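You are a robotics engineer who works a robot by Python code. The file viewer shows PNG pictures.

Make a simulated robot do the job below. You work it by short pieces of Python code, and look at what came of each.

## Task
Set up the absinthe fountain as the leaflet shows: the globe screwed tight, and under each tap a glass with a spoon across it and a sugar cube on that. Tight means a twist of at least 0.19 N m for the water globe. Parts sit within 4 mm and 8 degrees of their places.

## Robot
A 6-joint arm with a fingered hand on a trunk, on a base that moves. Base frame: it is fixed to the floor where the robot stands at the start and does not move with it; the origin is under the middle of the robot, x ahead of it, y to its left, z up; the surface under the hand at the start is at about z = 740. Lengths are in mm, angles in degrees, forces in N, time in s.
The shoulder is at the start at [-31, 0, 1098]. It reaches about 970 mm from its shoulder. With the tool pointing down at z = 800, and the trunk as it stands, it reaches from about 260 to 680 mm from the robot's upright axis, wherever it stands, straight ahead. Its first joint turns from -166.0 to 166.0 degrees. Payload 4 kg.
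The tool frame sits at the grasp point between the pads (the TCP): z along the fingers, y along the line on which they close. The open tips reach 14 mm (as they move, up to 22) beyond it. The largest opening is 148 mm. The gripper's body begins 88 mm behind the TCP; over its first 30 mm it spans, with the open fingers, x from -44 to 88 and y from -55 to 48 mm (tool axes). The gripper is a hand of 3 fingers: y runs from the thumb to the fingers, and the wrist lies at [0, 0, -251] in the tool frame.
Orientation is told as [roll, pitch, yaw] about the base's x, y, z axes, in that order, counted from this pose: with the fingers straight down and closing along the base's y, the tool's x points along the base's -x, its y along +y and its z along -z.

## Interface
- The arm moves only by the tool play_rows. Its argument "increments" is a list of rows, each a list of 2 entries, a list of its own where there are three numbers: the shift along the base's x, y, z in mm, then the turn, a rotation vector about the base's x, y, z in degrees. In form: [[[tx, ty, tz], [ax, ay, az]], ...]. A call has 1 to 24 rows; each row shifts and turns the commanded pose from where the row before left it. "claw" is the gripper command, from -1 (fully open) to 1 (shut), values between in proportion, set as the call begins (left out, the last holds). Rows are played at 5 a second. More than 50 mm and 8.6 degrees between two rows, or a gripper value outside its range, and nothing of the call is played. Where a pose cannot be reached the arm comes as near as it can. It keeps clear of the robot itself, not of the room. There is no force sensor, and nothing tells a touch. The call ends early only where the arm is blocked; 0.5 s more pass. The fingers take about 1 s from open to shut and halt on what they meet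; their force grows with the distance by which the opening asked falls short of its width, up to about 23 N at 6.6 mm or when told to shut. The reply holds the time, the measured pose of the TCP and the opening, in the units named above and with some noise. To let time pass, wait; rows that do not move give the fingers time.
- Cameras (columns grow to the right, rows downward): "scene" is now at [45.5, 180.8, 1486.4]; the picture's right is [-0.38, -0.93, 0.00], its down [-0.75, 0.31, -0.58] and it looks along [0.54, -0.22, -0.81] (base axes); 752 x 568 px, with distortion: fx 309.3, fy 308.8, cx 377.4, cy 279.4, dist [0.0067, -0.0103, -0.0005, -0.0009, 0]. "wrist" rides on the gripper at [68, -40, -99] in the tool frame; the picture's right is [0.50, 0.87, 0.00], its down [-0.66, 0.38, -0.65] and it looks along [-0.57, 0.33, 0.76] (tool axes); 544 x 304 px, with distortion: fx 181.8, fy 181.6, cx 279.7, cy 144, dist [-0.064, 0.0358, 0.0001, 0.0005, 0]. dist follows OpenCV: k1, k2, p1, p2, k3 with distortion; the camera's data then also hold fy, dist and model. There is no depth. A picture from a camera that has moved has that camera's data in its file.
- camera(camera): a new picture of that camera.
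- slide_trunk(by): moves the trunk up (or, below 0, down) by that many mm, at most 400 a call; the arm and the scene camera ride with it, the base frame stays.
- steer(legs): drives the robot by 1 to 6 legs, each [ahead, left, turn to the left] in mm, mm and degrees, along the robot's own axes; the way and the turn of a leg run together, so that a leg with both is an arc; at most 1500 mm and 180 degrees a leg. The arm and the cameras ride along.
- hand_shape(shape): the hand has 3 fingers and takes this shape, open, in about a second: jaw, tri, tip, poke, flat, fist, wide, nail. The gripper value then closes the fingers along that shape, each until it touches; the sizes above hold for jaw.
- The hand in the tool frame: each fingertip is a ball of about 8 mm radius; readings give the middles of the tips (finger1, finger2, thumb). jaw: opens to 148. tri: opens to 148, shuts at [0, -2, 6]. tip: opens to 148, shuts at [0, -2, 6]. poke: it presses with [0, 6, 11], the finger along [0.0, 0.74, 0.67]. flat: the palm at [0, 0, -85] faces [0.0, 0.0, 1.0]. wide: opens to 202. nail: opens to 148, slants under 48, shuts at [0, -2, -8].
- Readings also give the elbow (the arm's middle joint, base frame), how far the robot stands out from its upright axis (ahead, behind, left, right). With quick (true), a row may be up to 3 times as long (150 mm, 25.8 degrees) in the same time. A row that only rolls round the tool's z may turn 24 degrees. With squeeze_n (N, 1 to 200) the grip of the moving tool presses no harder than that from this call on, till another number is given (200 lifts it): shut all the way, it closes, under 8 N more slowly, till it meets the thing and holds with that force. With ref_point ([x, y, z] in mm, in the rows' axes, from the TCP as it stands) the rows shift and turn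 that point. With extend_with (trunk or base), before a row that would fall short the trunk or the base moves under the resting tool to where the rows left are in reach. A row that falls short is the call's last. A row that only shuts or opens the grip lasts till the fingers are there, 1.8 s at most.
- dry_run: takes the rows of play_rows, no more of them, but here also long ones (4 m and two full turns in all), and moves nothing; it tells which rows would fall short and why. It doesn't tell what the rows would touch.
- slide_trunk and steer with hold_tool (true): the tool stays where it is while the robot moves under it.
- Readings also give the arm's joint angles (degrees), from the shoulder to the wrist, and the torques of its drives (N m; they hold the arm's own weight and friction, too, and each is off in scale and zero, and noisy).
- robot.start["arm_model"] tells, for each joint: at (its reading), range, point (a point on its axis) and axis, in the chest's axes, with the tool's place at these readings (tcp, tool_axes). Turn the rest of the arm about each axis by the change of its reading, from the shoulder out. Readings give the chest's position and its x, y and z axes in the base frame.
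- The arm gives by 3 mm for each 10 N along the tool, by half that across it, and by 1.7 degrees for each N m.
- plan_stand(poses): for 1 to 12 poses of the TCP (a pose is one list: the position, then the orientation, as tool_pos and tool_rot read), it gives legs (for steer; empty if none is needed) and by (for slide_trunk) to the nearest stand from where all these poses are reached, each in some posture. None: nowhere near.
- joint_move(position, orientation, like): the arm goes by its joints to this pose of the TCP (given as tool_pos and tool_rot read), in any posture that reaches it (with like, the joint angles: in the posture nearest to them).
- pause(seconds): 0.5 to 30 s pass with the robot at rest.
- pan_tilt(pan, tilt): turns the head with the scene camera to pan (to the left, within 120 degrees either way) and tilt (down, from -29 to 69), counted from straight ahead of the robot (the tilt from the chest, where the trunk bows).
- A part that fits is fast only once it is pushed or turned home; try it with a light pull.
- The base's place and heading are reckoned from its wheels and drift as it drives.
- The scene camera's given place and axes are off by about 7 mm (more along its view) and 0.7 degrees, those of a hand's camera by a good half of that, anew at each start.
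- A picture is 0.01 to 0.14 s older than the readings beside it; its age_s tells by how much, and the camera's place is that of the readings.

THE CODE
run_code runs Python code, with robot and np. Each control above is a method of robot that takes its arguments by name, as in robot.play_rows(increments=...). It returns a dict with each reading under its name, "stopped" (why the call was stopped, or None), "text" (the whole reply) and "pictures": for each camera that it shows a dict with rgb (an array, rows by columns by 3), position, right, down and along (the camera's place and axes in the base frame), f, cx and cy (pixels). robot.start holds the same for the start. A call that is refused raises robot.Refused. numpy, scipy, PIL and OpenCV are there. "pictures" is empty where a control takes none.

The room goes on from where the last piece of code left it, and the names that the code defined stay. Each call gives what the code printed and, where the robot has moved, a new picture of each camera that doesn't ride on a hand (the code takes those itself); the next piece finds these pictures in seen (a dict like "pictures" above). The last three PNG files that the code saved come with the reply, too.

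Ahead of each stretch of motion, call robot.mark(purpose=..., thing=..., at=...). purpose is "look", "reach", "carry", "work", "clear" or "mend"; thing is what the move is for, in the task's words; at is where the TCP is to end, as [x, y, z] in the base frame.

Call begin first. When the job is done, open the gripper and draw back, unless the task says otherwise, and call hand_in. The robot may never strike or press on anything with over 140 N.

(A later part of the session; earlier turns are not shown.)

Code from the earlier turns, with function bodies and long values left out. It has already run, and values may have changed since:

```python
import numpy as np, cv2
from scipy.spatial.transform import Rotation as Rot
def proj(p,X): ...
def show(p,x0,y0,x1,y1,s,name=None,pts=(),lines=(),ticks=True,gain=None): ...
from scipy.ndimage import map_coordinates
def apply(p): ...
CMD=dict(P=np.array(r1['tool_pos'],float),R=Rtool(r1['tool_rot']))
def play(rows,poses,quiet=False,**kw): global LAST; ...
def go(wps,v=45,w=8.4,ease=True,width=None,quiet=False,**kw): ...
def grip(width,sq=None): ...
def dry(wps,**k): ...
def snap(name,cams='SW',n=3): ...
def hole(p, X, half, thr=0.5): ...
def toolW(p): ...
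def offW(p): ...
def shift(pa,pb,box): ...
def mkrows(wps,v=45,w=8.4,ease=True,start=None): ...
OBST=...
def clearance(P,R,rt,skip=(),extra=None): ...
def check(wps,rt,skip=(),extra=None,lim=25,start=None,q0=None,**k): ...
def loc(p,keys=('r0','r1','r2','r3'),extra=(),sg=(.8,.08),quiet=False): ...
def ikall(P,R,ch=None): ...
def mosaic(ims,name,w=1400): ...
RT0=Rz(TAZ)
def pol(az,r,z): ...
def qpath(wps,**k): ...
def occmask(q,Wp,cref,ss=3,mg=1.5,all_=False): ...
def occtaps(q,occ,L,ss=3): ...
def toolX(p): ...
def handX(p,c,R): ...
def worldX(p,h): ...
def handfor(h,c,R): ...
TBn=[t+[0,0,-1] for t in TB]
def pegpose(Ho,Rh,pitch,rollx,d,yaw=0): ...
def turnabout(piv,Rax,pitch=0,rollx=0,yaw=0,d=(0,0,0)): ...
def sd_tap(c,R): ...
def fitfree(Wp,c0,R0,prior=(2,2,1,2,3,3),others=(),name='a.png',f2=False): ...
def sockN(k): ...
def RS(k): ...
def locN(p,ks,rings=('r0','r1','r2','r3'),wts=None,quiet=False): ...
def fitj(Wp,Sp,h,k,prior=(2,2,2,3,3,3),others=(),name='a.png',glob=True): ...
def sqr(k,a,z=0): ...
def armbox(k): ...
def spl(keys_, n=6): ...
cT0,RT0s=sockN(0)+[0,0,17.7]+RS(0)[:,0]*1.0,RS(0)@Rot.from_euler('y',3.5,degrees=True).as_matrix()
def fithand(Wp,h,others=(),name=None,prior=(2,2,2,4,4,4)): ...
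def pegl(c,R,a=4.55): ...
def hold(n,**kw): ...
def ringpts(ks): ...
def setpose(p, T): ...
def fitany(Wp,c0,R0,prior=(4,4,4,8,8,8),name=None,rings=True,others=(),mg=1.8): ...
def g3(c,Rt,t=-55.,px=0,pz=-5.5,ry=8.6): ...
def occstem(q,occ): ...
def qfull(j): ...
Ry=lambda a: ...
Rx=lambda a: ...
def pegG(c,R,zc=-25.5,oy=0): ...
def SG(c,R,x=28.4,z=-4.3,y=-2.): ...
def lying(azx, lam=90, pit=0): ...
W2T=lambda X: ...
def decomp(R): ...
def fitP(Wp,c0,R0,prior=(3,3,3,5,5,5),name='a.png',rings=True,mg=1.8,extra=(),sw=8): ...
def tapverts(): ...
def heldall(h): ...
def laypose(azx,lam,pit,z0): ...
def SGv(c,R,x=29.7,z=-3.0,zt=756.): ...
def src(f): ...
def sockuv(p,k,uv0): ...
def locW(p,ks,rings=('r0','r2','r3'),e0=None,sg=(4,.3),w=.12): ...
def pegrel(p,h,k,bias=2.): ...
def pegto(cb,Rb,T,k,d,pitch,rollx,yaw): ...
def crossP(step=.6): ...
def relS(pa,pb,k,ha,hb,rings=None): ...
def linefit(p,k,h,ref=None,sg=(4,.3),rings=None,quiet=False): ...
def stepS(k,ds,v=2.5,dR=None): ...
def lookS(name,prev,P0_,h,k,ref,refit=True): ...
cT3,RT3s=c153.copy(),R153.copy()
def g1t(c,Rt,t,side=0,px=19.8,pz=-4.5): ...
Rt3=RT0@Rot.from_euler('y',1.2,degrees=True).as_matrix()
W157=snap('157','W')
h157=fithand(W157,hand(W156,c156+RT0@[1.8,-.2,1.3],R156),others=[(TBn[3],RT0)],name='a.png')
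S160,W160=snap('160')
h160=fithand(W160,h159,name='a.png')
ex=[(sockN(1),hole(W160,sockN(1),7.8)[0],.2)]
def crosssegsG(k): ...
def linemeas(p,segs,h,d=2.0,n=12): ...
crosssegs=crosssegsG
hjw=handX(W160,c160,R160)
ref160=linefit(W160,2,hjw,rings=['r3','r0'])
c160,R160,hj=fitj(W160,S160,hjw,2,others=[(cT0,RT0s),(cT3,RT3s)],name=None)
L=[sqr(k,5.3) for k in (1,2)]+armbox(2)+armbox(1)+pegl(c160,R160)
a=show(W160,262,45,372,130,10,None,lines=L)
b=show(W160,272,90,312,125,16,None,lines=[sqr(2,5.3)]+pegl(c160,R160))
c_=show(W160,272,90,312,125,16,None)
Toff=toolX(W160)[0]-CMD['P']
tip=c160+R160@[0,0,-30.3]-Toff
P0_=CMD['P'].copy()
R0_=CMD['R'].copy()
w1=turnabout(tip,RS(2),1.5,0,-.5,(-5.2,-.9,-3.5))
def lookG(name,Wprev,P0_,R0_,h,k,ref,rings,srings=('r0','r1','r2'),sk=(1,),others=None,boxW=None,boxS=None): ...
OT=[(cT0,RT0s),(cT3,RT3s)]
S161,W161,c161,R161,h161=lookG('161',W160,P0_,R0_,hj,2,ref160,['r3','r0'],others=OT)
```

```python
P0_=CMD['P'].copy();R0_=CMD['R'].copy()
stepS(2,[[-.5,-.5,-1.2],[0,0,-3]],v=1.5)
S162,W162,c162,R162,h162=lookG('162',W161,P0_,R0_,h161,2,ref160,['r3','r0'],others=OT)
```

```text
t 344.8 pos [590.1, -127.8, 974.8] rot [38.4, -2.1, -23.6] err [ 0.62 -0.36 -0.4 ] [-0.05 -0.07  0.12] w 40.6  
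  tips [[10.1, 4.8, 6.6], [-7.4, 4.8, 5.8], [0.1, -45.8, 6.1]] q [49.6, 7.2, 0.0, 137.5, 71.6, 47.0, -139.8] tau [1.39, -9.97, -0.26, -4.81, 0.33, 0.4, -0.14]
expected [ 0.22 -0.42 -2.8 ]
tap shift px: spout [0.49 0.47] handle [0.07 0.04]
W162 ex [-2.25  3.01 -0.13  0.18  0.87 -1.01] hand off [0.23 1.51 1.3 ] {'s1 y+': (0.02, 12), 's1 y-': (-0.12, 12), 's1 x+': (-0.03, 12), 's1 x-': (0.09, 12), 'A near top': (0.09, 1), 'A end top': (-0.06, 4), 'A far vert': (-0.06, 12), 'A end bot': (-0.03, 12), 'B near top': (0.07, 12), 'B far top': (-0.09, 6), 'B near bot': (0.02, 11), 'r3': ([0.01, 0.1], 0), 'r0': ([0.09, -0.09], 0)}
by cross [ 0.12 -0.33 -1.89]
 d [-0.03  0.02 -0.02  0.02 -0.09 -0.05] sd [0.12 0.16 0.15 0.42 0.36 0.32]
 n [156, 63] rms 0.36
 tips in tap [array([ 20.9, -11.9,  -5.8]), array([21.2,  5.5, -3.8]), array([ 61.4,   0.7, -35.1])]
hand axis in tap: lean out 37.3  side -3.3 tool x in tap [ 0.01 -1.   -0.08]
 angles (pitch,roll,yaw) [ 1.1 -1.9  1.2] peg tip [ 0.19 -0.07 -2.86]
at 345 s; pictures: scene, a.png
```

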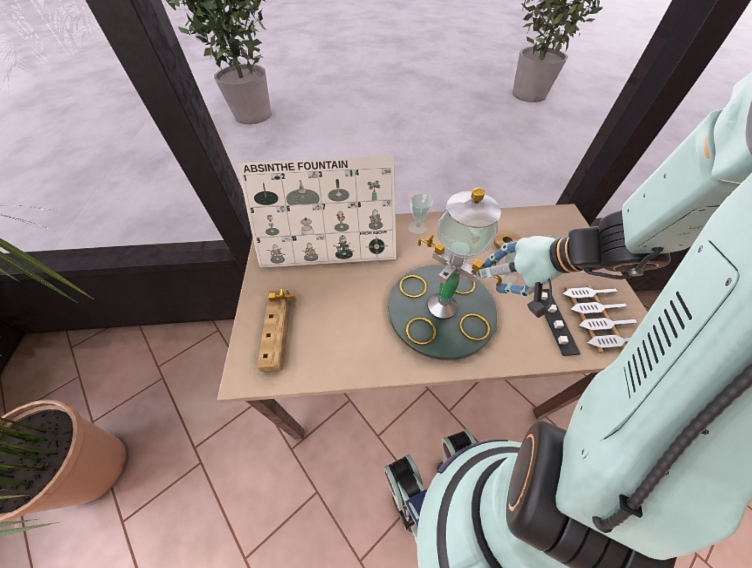

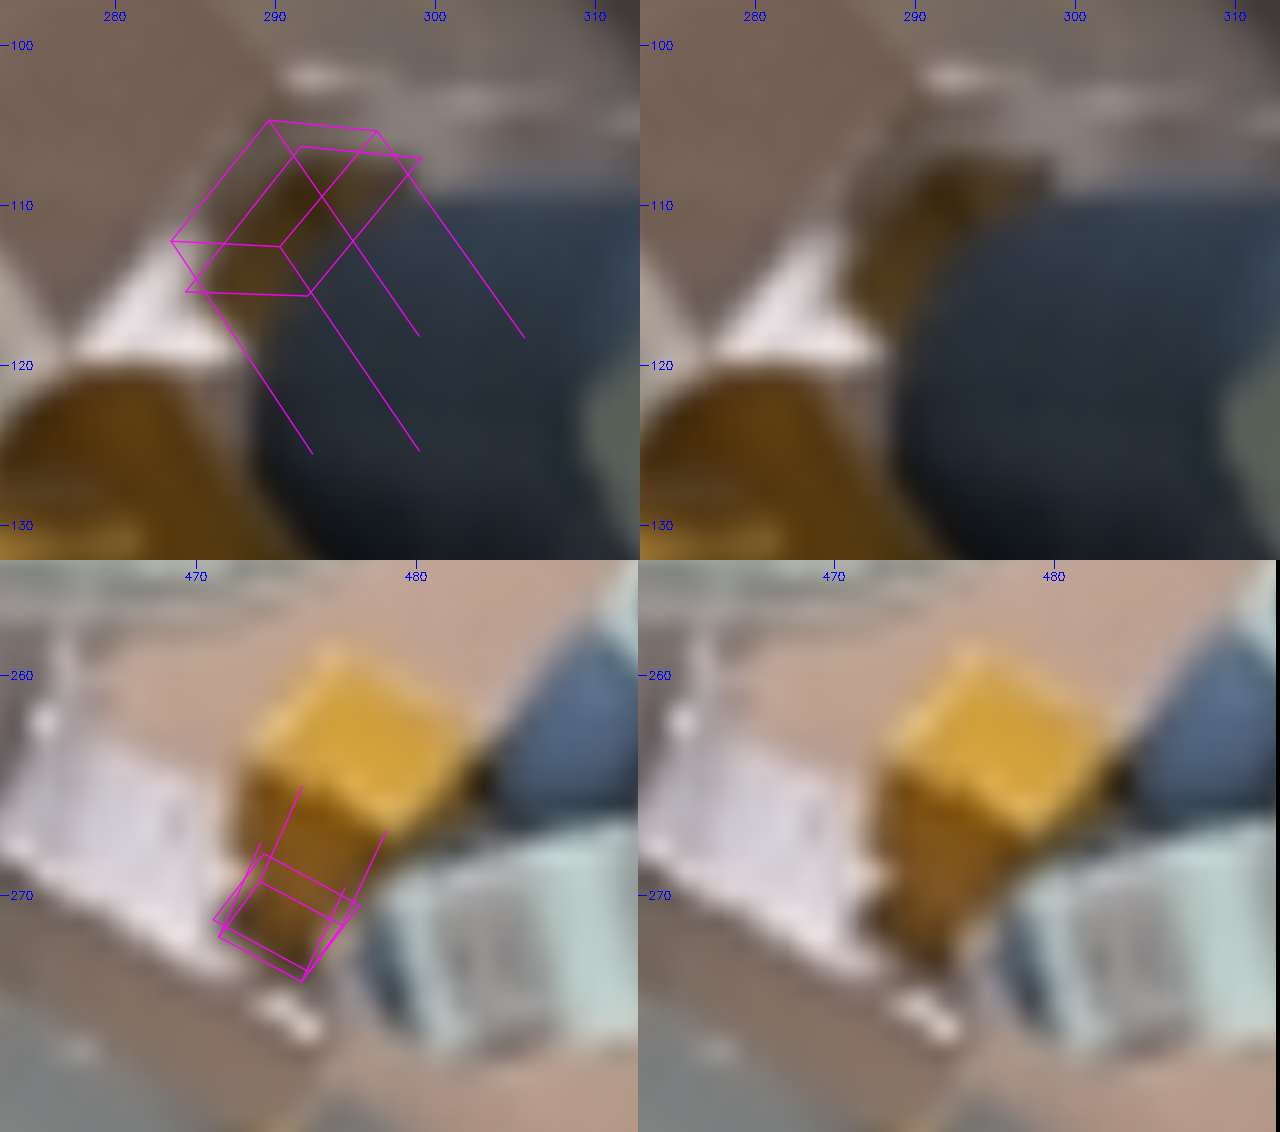

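```python
P0_=CMD['P'].copy();R0_=CMD['R'].copy()
stepS(2,[[-.2,0,-4.5]],v=2.3)
S163,W163,c163,R163,h163=lookG('163',W162,P0_,R0_,h162,2,ref160,['r3','r0'],others=OT)
```

```text
t 345.4 pos [590.1, -126.8, 971.1] rot [38.5, -2.1, -23.5] err [0.52 0.44 0.4 ] [ 0.05 -0.11  0.23] w 40.5  
  tips [[10.1, 4.8, 6.6], [-7.9, 4.5, 5.2], [0.1, -45.8, 6.1]] q [49.5, 7.7, 0.0, 137.8, 72.5, 46.7, -141.0] tau [1.99, -10.12, -0.17, -4.4, 0.17, 0.3, -0.12]
expected [-0.03 -0.06 -7.36]
tap shift px: spout [0.34 0.03] handle [-0.18  0.22]
W163 ex [-0.53  2.62  0.1   0.14  0.84 -0.93] hand off [0.23 1.   1.92] {'s1 y+': (-0.01, 12), 's1 y-': (-0.21, 12), 's1 x+': (-0.03, 12), 's1 x-': (0.11, 12), 'A far vert': (-0.09, 9), 'A end bot': (-0.04, 12), 'B near top': (0.1, 12), 'B far top': (0.46, 7), 'B near bot': (0.04, 11), 'r3': ([0.05, 0.09], 0), 'r0': ([0.02, -0.08], 0)}
by cross [-0.07 -0.48 -6.7 ]
 d [-0.02  0.03 -0.02  0.03 -0.03 -0.05] sd [0.12 0.17 0.16 0.4  0.4  0.37]
 n [154, 65] rms 0.47
 tips in tap [array([ 21.2, -12.2,  -5.7]), array([21.9,  5.7, -3.4]), array([ 61.6,   0.8, -35. ])]
hand axis in tap: lean out 37.3  side -2.6 tool x in tap [ 0.02 -1.   -0.07]
 angles (pitch,roll,yaw) [ 1.2 -1.6  0.3] peg tip [-0.25  0.24 -6.74]
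at 345 s; pictures: scene, a.png
```

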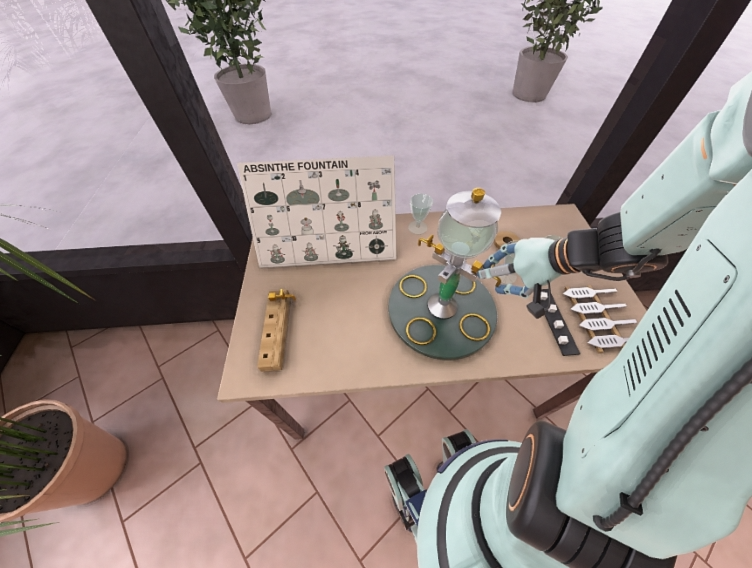

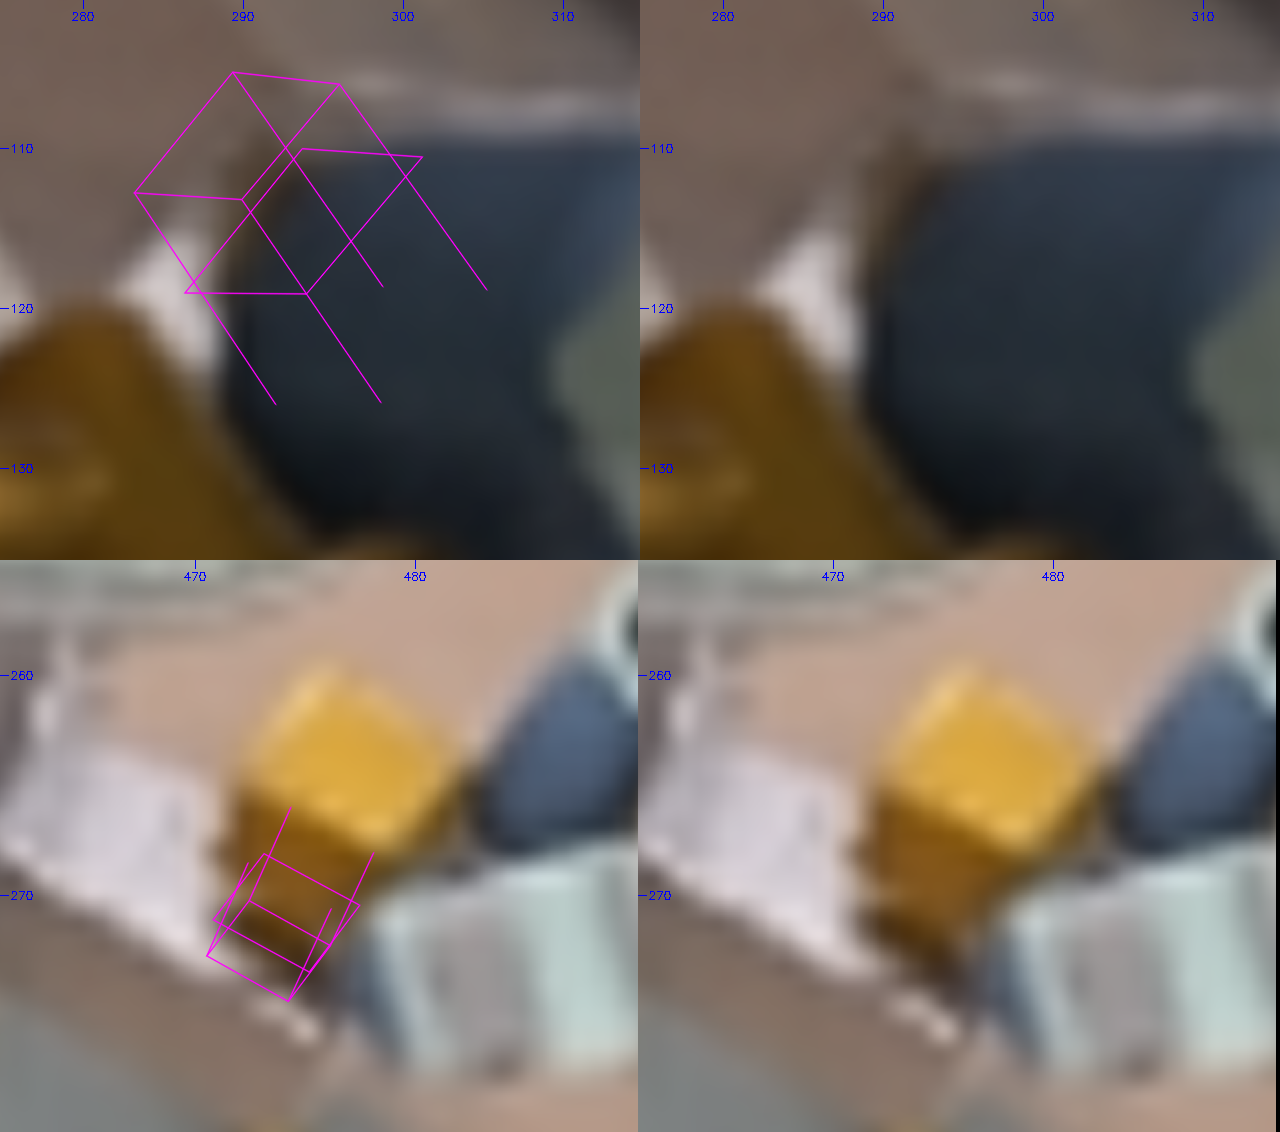

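```python
P0_=CMD['P'].copy();R0_=CMD['R'].copy()
stepS(2,[[0,0,-8.0]],v=2.7)
S164,W164,c164,R164,h164=lookG('164',W163,P0_,R0_,h163,2,ref160,['r3','r0'],others=OT)
T=toolX(W164)
for r_ in (46,49,52): print({n:(round(float(d),1),str(l)) for n,(d,l) in clearance(T[0],T[1],r_).items() if d<25})
```

```text
t 346.3 pos [590.2, -127.3, 963.2] rot [38.4, -2.1, -23.5] err [ 0.62 -0.06  0.5 ] [-0.05 -0.07  0.22] w 40.7  
  tips [[10.1, 4.8, 6.6], [-7.9, 4.5, 5.2], [0.1, -45.8, 6.1]] q [49.3, 9.0, 0.0, 138.0, 73.9, 46.2, -142.8] tau [1.62, -11.3, -0.47, -4.24, 0.2, 0.29, -0.06]
expected [ -0.25   0.23 -14.74]
tap shift px: spout [0.81 0.56] handle [-0.01  0.43]
W164 ex [-1.1   2.82 -0.87  0.06  0.79 -0.97] hand off [-0.46  1.22  1.81] {'s1 y+': (-0.06, 12), 's1 y-': (0.03, 12), 's1 x+': (-0.03, 12), 's1 x-': (0.14, 12), 'A far vert': (-0.31, 3), 'A end bot': (-0.03, 12), 'B near top': (0.17, 12), 'B far top': (-0.6, 4), 'B near bot': (0.03, 8), 'r3': ([0.05, 0.07], 0), 'r0': ([0.03, -0.05], 0)}
by cross [ -0.92   0.49 -14.88]
 d [ 0.01 -0.02  0.02  0.03  0.01  0.01] sd [0.13 0.17 0.16 0.37 0.43 0.37]
 n [162, 62] rms 0.48
 tips in tap [array([ 21. , -11.6,  -6.2]), array([21.7,  6.3, -4.1]), array([ 61.4,   1.2, -35.6])]
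hand axis in tap: lean out 37.2  side -2.0 tool x in tap [ 0.02 -1.   -0.06]
 angles (pitch,roll,yaw) [ 1.2 -0.8  0.2] peg tip [ -0.72   0.24 -14.24]
{}
{}
{}
at 346 s; pictures: scene, a.png
```

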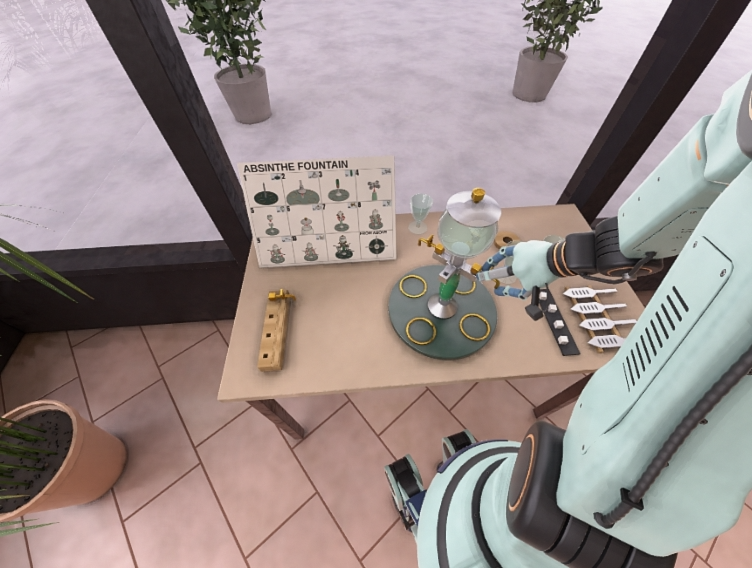

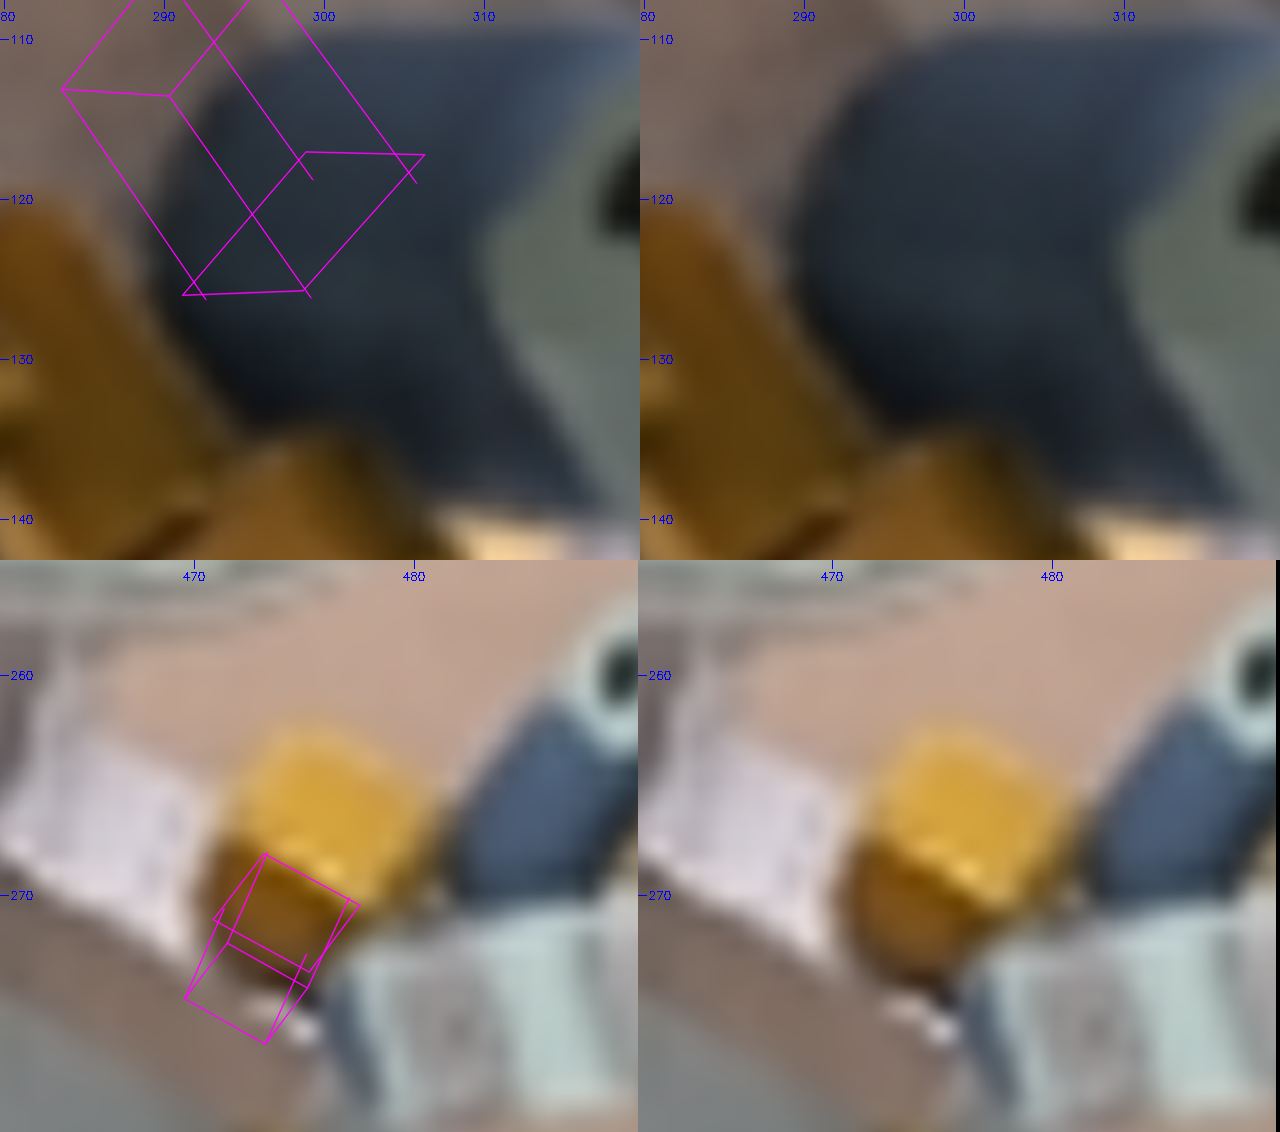

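```python
robot.mark(purpose='clear',thing='tap 3',at=(CMD['P']+RS(2)@[35,0,35]).round().tolist())
grip(88)
S165,W165=snap('165');setpose(W165,toolX(W164));locN(S165,[1],rings=('r0','r1','r2'),quiet=True)
cT2,RT2s,_=fitj(W165,S165,h164,2,others=OT,name='a.png')
OBST['T2']=sd_tap(cT2,RT2s);OT=OT+[(cT2,RT2s)]
c3=TBn[3]+[.9,-.7,0]
Pg,Rg=g1t(c3,Rt3,32.5,0,px=20.)
Pa=CMD['P'].copy();da=decomp(CMD['R']);Toff=toolX(W164)[0]-Pa
Ppre=Pg+RT0@[5,0,9]-RT0@[-.5,1.5,0];dg=decomp(Rg)
ks=[(Pa+RS(2)@[10,0,9],*da),(Pa+RS(2)@[26,-2,34],da[0]+1,da[1]-3,da[2]+2),(pol(226,125,1012),252,30,252),(pol(198,140,1004),258,24,260),(pol(168,160,995),265,22,262),(pol(140,230,962),275,26,272),(Pg+RT0@[42,-40,105],286,32,286),(Pg+RT0@[13,-4,40],*dg),(Ppre,*dg)]
path=[(Pa+RS(2)@[5,0,3.5],CMD['R'])]+[(ks[0][0],CMD['R'])]+spl(ks)
check(path,52,lim=30)
dry(path,v=40,w=8)
```

```text
t 348.1 pos [590.1, -127.5, 963.6] rot [38.3, -2.1, -23.5] err [ 0.52 -0.26  0.9 ] [-0.14 -0.03  0.22] w 89.1  
  tips [[44.6, 25.9, 6.2], [-45.0, 25.6, 6.3], [-0.7, -52.5, 5.8]] q [49.3, 8.9, 0.0, 138.0, 73.9, 46.1, -142.7] tau [1.39, -10.43, -0.65, -4.13, 0.23, 0.52, -0.04]
 d [ 0.04 -0.03  0.04  0.02  0.11  0.04] sd [0.1  0.1  0.09 0.31 0.17 0.17]
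 n [221, 68] rms 0.52
 tips in tap [array([  3.6, -46.2,   3. ]), array([ 1.8, 43.3,  8.5]), array([ 67.7,   3.3, -37.7])]
hand axis in tap: lean out 34.2  side -2.3 tool x in tap [ 0.02 -1.   -0.06]
 angles (pitch,roll,yaw) [ 4.2 -1.   0.4] peg tip [ -1.02  -0.95 -12.38]
rows 18 ikerr 0.0 armclear 103 qmin [ -13.  -12.   86.   41.   25. -142.] qmax [  53.   50.  145.   72.   51. -100.] maxstep 4.3
   {'table': (13.1, 'f3tip', [533.0, 360.0, 795.0]), 'globe': (20.6, 'f2mid', [485.0, -97.0, 1003.0]), 'tap3': (7.1, 'f3tip', [533.0, 360.0, 795.0]), 'rack': (23.8, 'f3tip', [533.0, 360.0, 795.0]), 'T2': (9.5, 'f3tip', [586.0, -135.0, 970.0])}
every row is in reach
fingertips at the last pose, as now bent (base frame): [[482.0, 369.0, 804.0], [568.0, 398.0, 804.0], [546.0, 322.0, 761.0]]
at 348 s; pictures: scene, a.png
```

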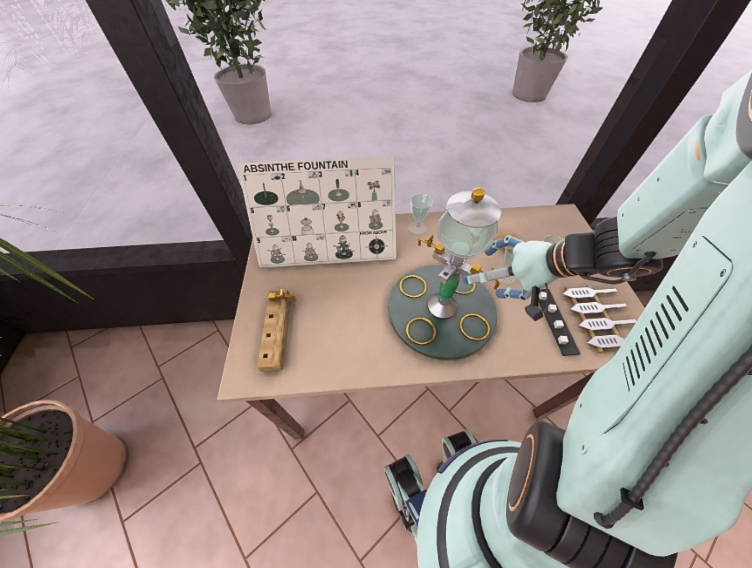

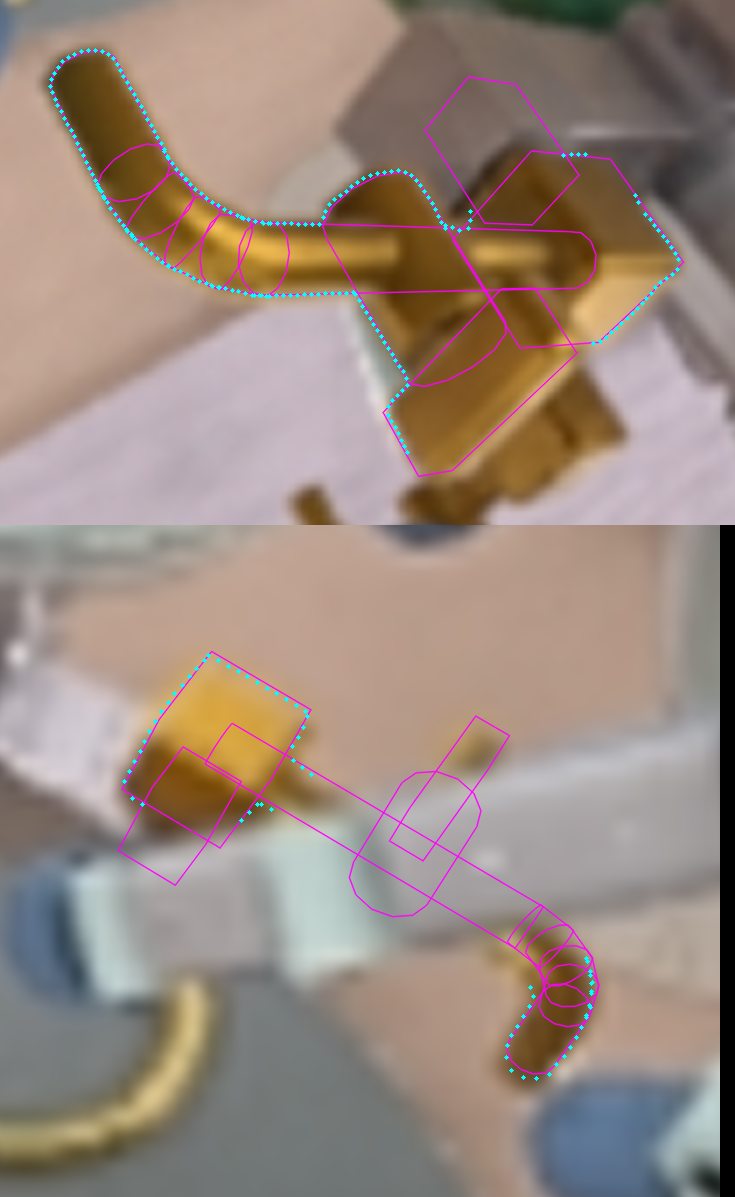

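```python
rows,poses=mkrows(path,v=40,w=8);print(len(rows),rows[:3],rows[-3:])
play(rows[:4],poses[:4],quiet=True) if False else None
robot.mark(purpose='reach',thing='tap 4',at=Pg.round().tolist())
r1,p1=mkrows(path[:2],v=7,ease=False);r2,p2=mkrows(path[2:],v=40,w=8,start=p1[-1]);print(len(r1),len(r2))
play(r1+r2,p1+p2)
S166,W166=snap('166')
c166,R166=fitfree(W166,c3,Rt3,name='a.png')
print((c166-c3)@RT0,Rot.from_matrix(RT0.T@R166).as_euler('yxz',degrees=True).round(1),offW(W166)@RT0)
tp_,R_=toolW(W166);print([((tp_+R_@t_-c166)@R166).round(1).tolist() for t_ in list(W166['tips'])+[np.array([0,-52.3,6])]])
```

```text
20 [[[-4.3, -12.1, 13.5], [-0.3, 0.3, 0.1]], [[-18.7, -10.9, 27.6], [-3.6, 2.6, 2.2]], [[-36.6, 1.3, 8.0], [-3.8, 2.3, 3.8]]] [[[13.6, 18.3, -30.2], [0.8, 0.3, 1.5]], [[4.3, 13.1, -35.0], [0.3, 0.0, 0.4]], [[-0.0, 4.0, -18.5], [0.0, 0.0, -0.0]]]
2 19
t 352.7 pos [532.4, 362.2, 796.2] rot [33.7, 0.2, 18.7] err [-0.68  2.44  1.5 ] [-0.05  0.14 -0.01] w 89.1  
  tips [[44.6, 25.9, 6.2], [-45.0, 25.6, 6.3], [-0.7, -52.5, 5.8]] q [-13.1, 49.5, 0.0, 86.2, 59.0, 31.9, -110.7] tau [-0.4, -21.68, -0.33, -4.98, 0.29, 0.19, -0.07]
 d [-0.01 -0.   -0.01 -0.02 -0.03 -0.  ] sd [0.19 0.13 0.16 0.29 0.21 0.16]
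 n [262] rms 0.64
[ 0.01 -0.91 -0.03] [ 1.4 -0.2  0. ] [-1.   -0.07  1.27]
[[7.0, -45.3, 17.1], [7.2, 44.3, 16.6], [73.4, -0.1, -24.7], [73.1, -0.8, -24.7]]
at 353 s; pictures: scene, a.png
```

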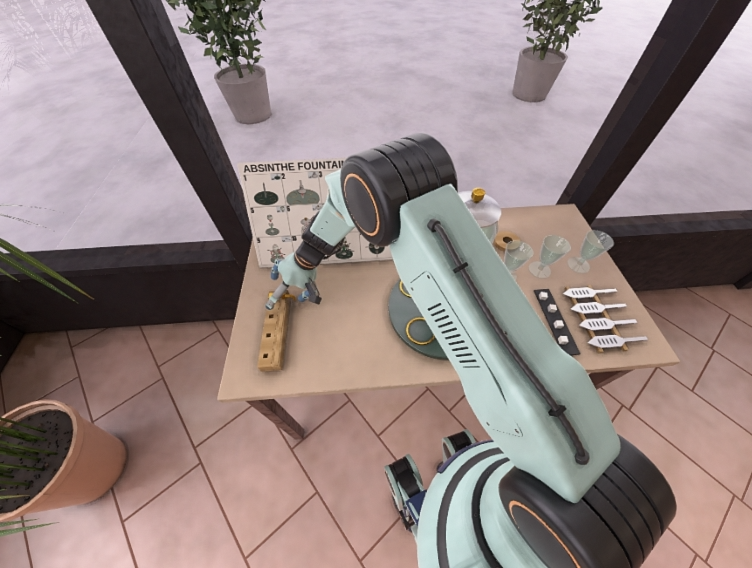

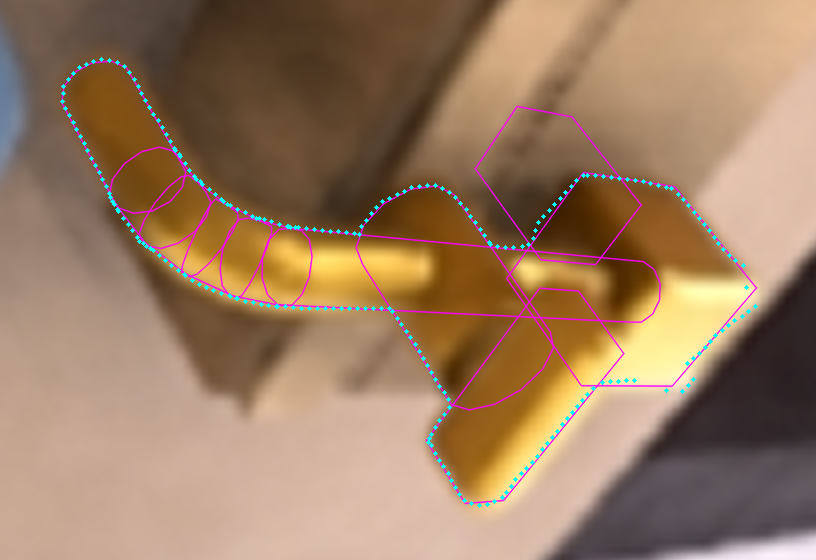

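```python
Pg_,Rg_=g1t(c166,RT0@Rot.from_euler('y',1.3,degrees=True).as_matrix(),32.5,0,px=20.0,pz=-4.7);d_=Pg_-tp_;print(d_@RT0)
go([(CMD['P']+d_*.6+RT0@[1.2,0,0],Rg_),(CMD['P']+d_,Rg_)],v=4,w=1,ease=False)
W167=snap('167','W')
c167,R167=fitfree(W167,c166,R166,name=None)
tp_,R_=toolW(W167);print([((tp_+R_@t_-c167)@R167).round(1).tolist() for t_ in [np.array([0,5.4,6.2]),np.array([0,-45.8,6])]],Rot.from_matrix(RT0.T@R167).as_euler('yxz',degrees=True).round(1))
show(W167,190,70,380,200,7,'b.png');None
```

```text
[ -4.54   0.66 -10.56]
t 353.5 pos [532.2, 364.6, 784.2] rot [33.7, 0.1, 18.6] err [-0.08  0.34  0.1 ] [-0.12  0.05 -0.11] w 89.1  
  tips [[44.6, 25.9, 6.2], [-45.0, 25.6, 6.3], [-0.7, -52.5, 5.8]] q [-13.2, 51.1, 0.0, 85.2, 60.1, 31.4, -111.7] tau [-0.44, -22.14, -0.68, -5.25, 0.33, 0.21, -0.09]
 d [-0.02  0.02 -0.05 -0.03 -0.08 -0.02] sd [0.17 0.12 0.12 0.27 0.18 0.16]
 n [271] rms 0.45
[[21.8, 0.3, -6.0], [65.3, 0.2, -33.1]] [ 1.6 -0.2  0.1]
at 354 s; pictures: scene, b.png
```

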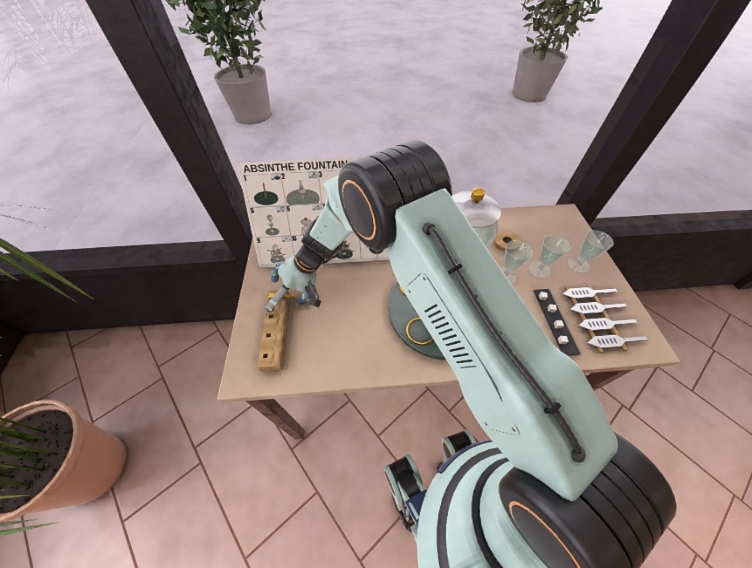

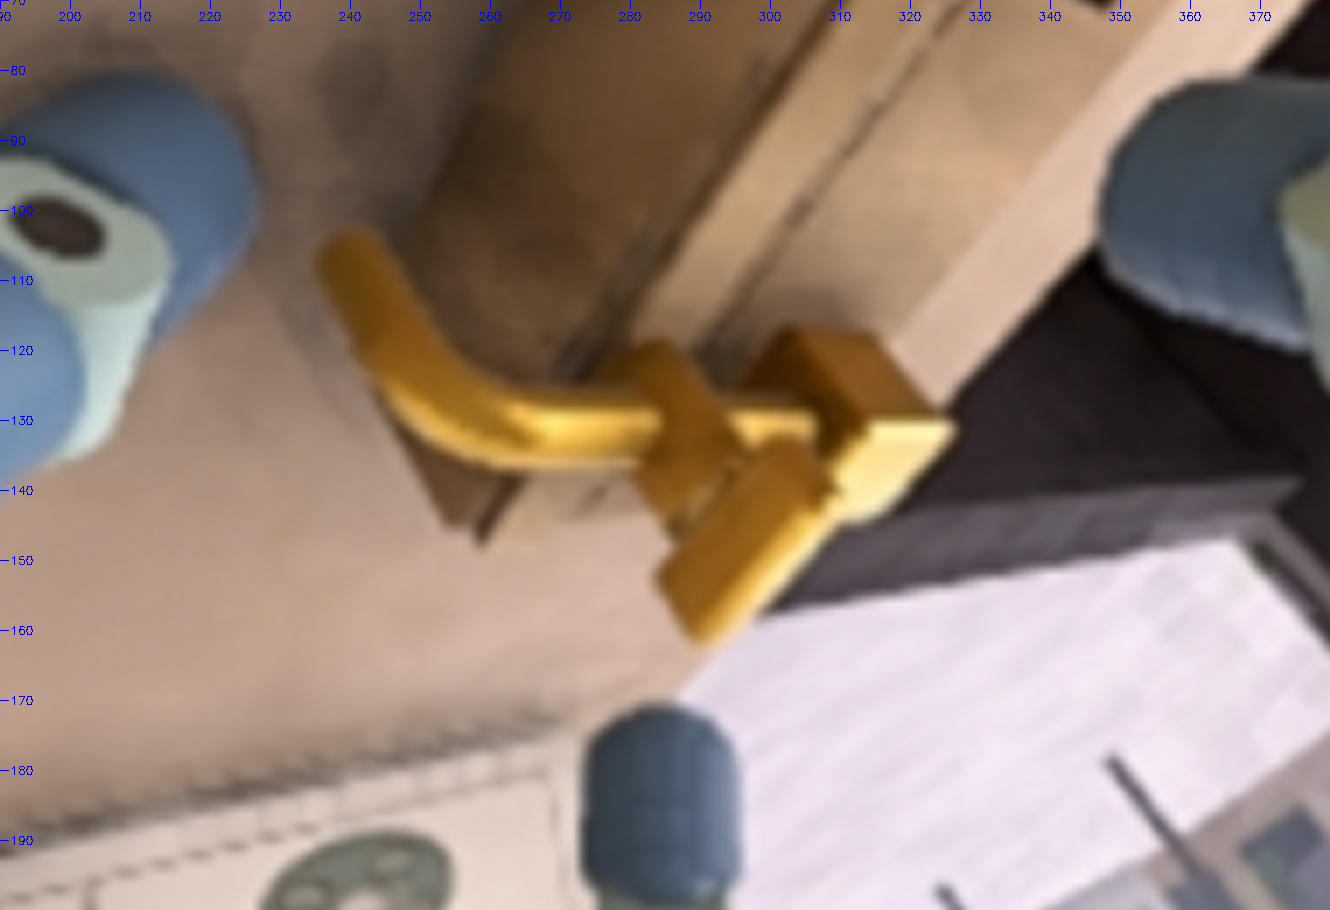

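```python
go([(CMD['P']+RT0@[-1.6,0,.4],CMD['R'])],v=3,ease=False,quiet=True)
hold(10,claw=1,squeeze_n=8)
W168=snap('168','W')
h168=fithand(W168,h157,name=None)
print(shift(W157,W168,(236,108,252,126)).round(2),shift(W157,W168,(283,140,305,162)).round(2))
show(W168,190,70,380,200,7,'b.png');None
```

```text
t 358.6 pos [531.2, 366.2, 783.6] rot [33.7, 0.1, 18.7] err [-0.58  0.44 -0.9 ] [-0.12  0.05 -0.01] w 41.2  
  tips [[10.2, 4.7, 5.0], [-7.9, 5.4, 5.2], [-0.6, -45.2, 5.7]] q [-13.4, 51.3, 0.0, 84.9, 59.9, 31.4, -111.3] tau [0.21, -22.6, -0.53, -5.41, 0.26, 0.08, -0.02]
 d [ 0.   -0.01  0.01 -0.01  0.01  0.02] sd [0.22 0.21 0.14 0.37 0.37 0.41]
 n [203] rms 0.40
hand axis in tap: lean out 32.3  side -1.9 tool x in tap [ 0.01 -1.   -0.04]
 tips in tap [[20.2, -10.1, -7.7], [19.4, 8.0, -6.7], [61.9, 2.2, -34.5]] [-0.31 25.61  9.6 ] [[10.2, 4.7, 5.0], [-7.9, 5.4, 5.2], [-0.6, -45.2, 5.7]]
[1.73 0.2 ] [0.94 1.11]
at 359 s; pictures: scene, b.png
```

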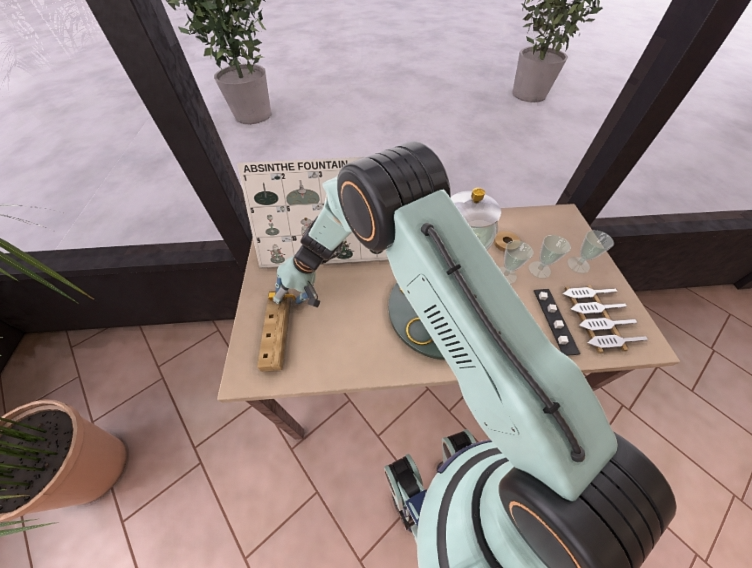

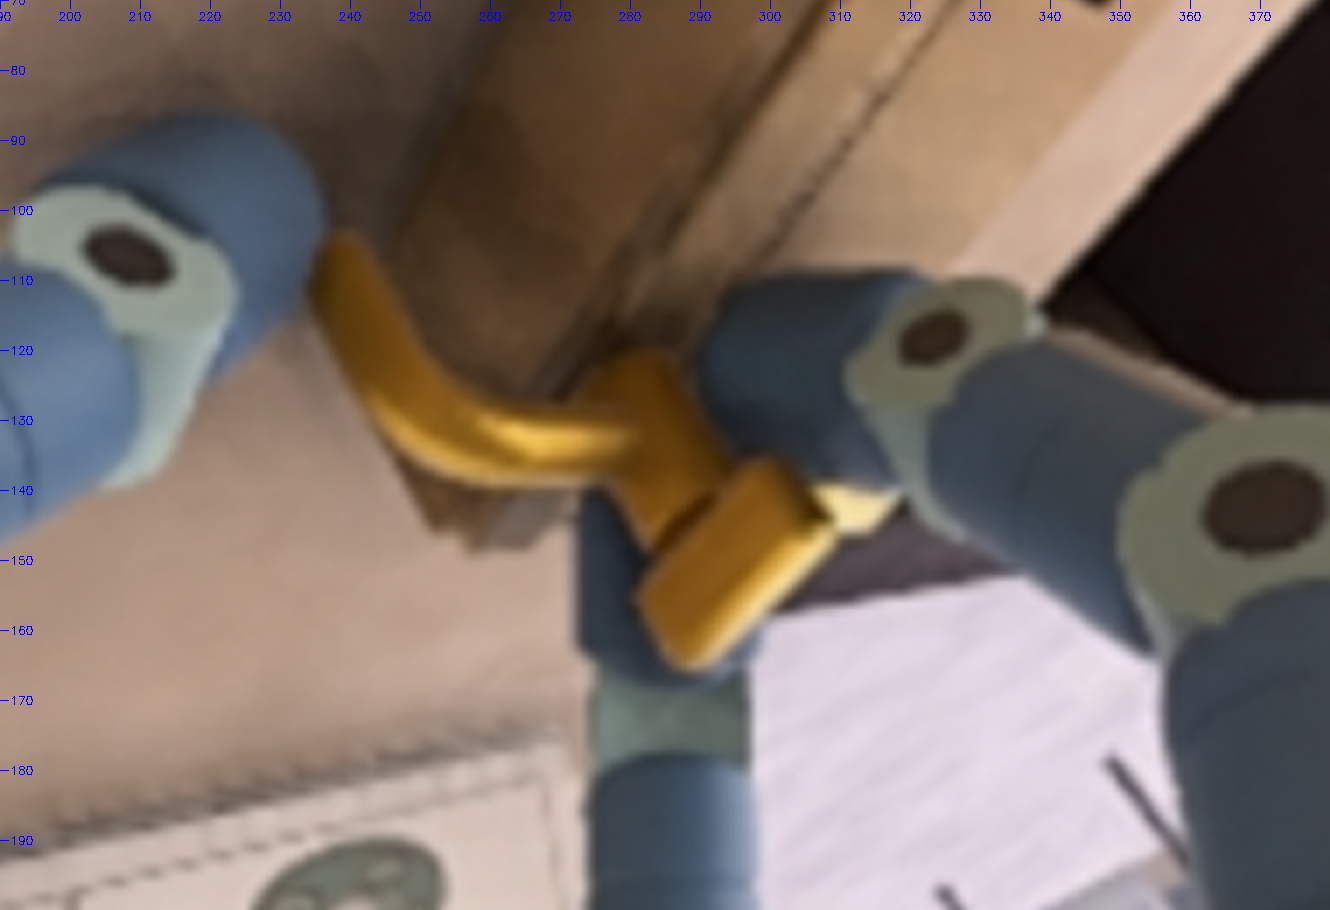

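```python
robot.mark(purpose='carry',thing='tap 4',at=(sockN(1)+RS(1)@[27,0,14]).round().tolist())
go([(CMD['P']+[0,0,9],CMD['R'])],v=3,ease=False)
W169=snap('169','W')
h169=fithand(W169,h168,name=None)
print(shift(W168,W169,(236,108,252,126)).round(2),shift(W168,W169,(283,140,305,162)).round(2))
show(W169,190,70,380,200,7,'b.png')
rt=np.hypot(W169['tips'][:,0],W169['tips'][:,1]);OBST.pop('tap3',None)
c_,Rt_=pegpose(sockN(1),RS(1),3.5,0,[6,0,7],0);Pp,Rp=handfor(h169,c_,Rt_);dp=decomp(Rp);print(Pp,dp,ikall(Pp,Rp))
P0=CMD['P'].copy();d0=decomp(CMD['R']);print(d0)
ks=[(P0+[0,0,16],*d0),(P0+[-4,-10,55],d0[0]-6,31,d0[2]-6),(pol(112,320,915),245,20,262),(pol(130,210,975),200,18,205),(pol(150,125,1000),166,30,163),(Pp+RS(1)@[13,-1,7],dp[0]+1,dp[1]-1,dp[2]+.5),(Pp,*dp)]
path=[(P0+[0,0,8],CMD['R']),(P0+[0,0,16],CMD['R'])]+spl(ks)
check(path,rt,extra=heldall(h169),skip=('rack','table'),lim=30)
qpath(path,v=40,w=8)
dry(path,v=40,w=8)
```

```text
t 359.5 pos [530.7, 365.6, 793.3] rot [33.7, 0.1, 18.6] err [-1.08 -0.16 -0.2 ] [-0.12  0.05 -0.11] w 41.2  
  tips [[10.3, 6.0, 5.1], [-7.9, 5.4, 5.2], [-0.6, -45.2, 5.7]] q [-13.5, 50.1, 0.0, 85.7, 59.3, 31.6, -110.5] tau [-0.26, -21.95, 0.01, -5.35, 0.21, 0.21, 0.0]
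 d [ 0.01  0.    0.01  0.02 -0.03 -0.04] sd [0.23 0.2  0.14 0.39 0.38 0.4 ]
 n [203] rms 0.43
hand axis in tap: lean out 32.6  side -1.0 tool x in tap [ 0.03 -1.   -0.04]
 tips in tap [[18.6, -9.8, -7.7], [18.5, 8.4, -7.4], [61.1, 3.3, -35.3]] [-0.3  25.33  8.84] [[10.3, 6.0, 5.1], [-7.9, 5.4, 5.2], [-0.6, -45.2, 5.7]]
[1.52 1.38] [ 0.79 -0.7 ]
[549.16 -28.84 981.67] (np.float64(158.22547367818387), np.float64(36.137273977118916), np.float64(154.34984944229785)) [-13.   2. 138. -66.  41. 125.]
(np.float64(288.7057370909655), np.float64(33.79681869891544), np.float64(288.7315760685867))
rows 19 ikerr 0.0 armclear 144 qmin [ -18.   -4.   86.  -66.   20. -109.] qmax [-13.  49. 139.  58.  42. 125.] maxstep 6.2
   {'globe': (19.1, 'held', [549.0, -29.0, 982.0]), 'cross': (5.0, 'held', [549.0, -29.0, 982.0])}
1 [532. 365. 813.] [ -14.   48.   86.   57.   32. -108.] 0.0
2 [528. 356. 848.] [-15.  42.  91.  51.  28. -97.] 0.0
3 [522. 336. 869.] [-16.  37.  96.  46.  26. -84.] 0.0
4 [517. 313. 883.] [-16.  32. 101.  41.  24. -72.] 0.0
5 [511. 287. 894.] [-16.  29. 106.  36.  23. -61.] 0.0
6 [506. 262. 904.] [-16.  25. 110.  30.  22. -49.] 0.0
7 [502. 238. 915.] [-16.  21. 114.  23.  21. -35.] 0.0
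8 [498. 214. 926.] [-16.  18. 117.  15.  20. -20.] 0.0
9 [495. 192. 937.] [-16.  14. 121.   7.  20.  -5.] 0.0
10 [492. 169. 948.] [-16.  10. 124.  -2.  20.  10.] 0.0
11 [489. 146. 958.] [-16.   7. 127. -10.  21.  25.] 0.0
12 [487. 124. 967.] [-17.   4. 130. -19.  22.  40.] 0.0
13 [487. 102. 974.] [-17.   1. 132. -26.  24.  54.] 0.0
14 [488.  81. 981.] [-17.  -1. 134. -33.  26.  67.] 0.0
15 [491.  61. 988.] [-17.  -3. 136. -39.  29.  79.] 0.0
16 [497.  42. 994.] [-18.  -4. 137. -44.  33.  90.] 0.0
17 [504.  22. 998.] [-17.  -4. 138. -49.  36. 101.] 0.0
18 [ 514.    1. 1000.] [-17.  -4. 138. -54.  39. 111.] 0.0
19 [535. -20. 990.] [-15.  -0. 138. -61.  42. 121.] 0.0
20 [549. -29. 982.] [-13.   2. 138. -65.  41. 125.] 0.0
every row is in reach
fingertips at the last pose, as now bent (base frame): [[560.0, -23.0, 981.0], [552.0, -39.0, 981.0], [518.0, -17.0, 951.0]]
at 360 s; pictures: scene, b.png
```

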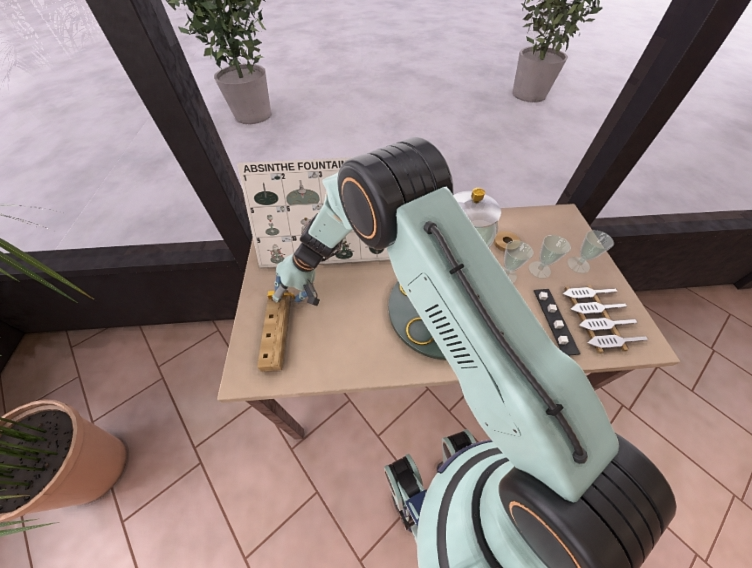

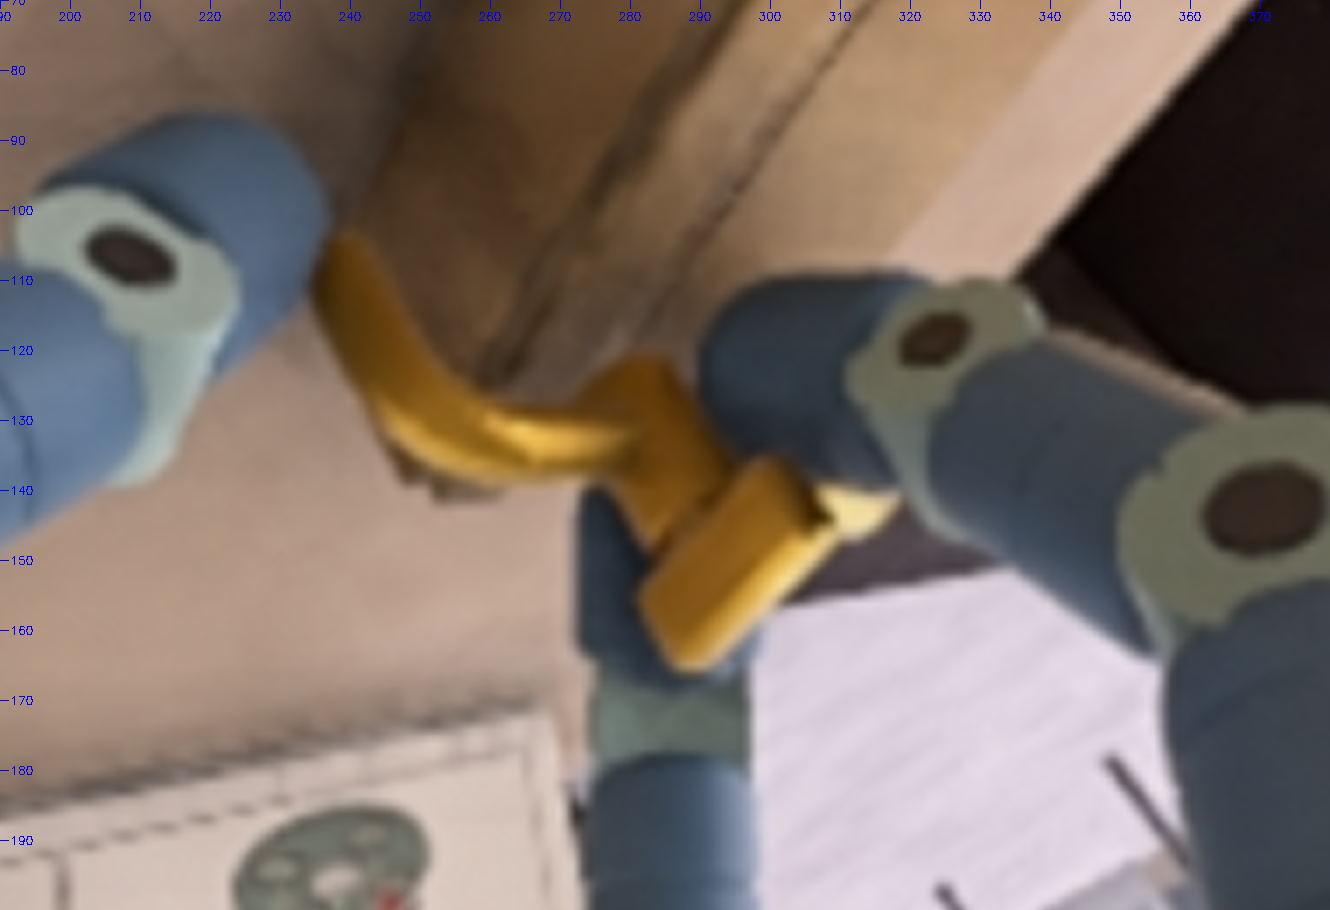

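```python
hold(8,quiet=True)
W170=snap('170','W')
print(shift(W169,W170,(232,100,250,125)).round(2),shift(W169,W170,(283,140,305,162)).round(2),shift(W169,W170,(200,95,225,120)).round(2))
h170=fithand(W170,h169,name=None)
```

```text
[0.02 0.52] [ 0.33 -0.17] [0.06 0.02]
 d [-0.01  0.01 -0.    0.01 -0.01 -0.01] sd [0.24 0.2  0.15 0.37 0.38 0.41]
 n [205] rms 0.48
hand axis in tap: lean out 32.5  side -0.3 tool x in tap [ 0.02 -1.   -0.02]
 tips in tap [[19.2, -10.3, -7.2], [18.8, 8.0, -7.3], [61.7, 2.3, -34.9]] [-0.63 25.66  9.41] [[10.3, 6.0, 5.1], [-8.0, 5.6, 5.5], [-0.6, -45.2, 5.7]]
at 361 s; pictures: scene
```

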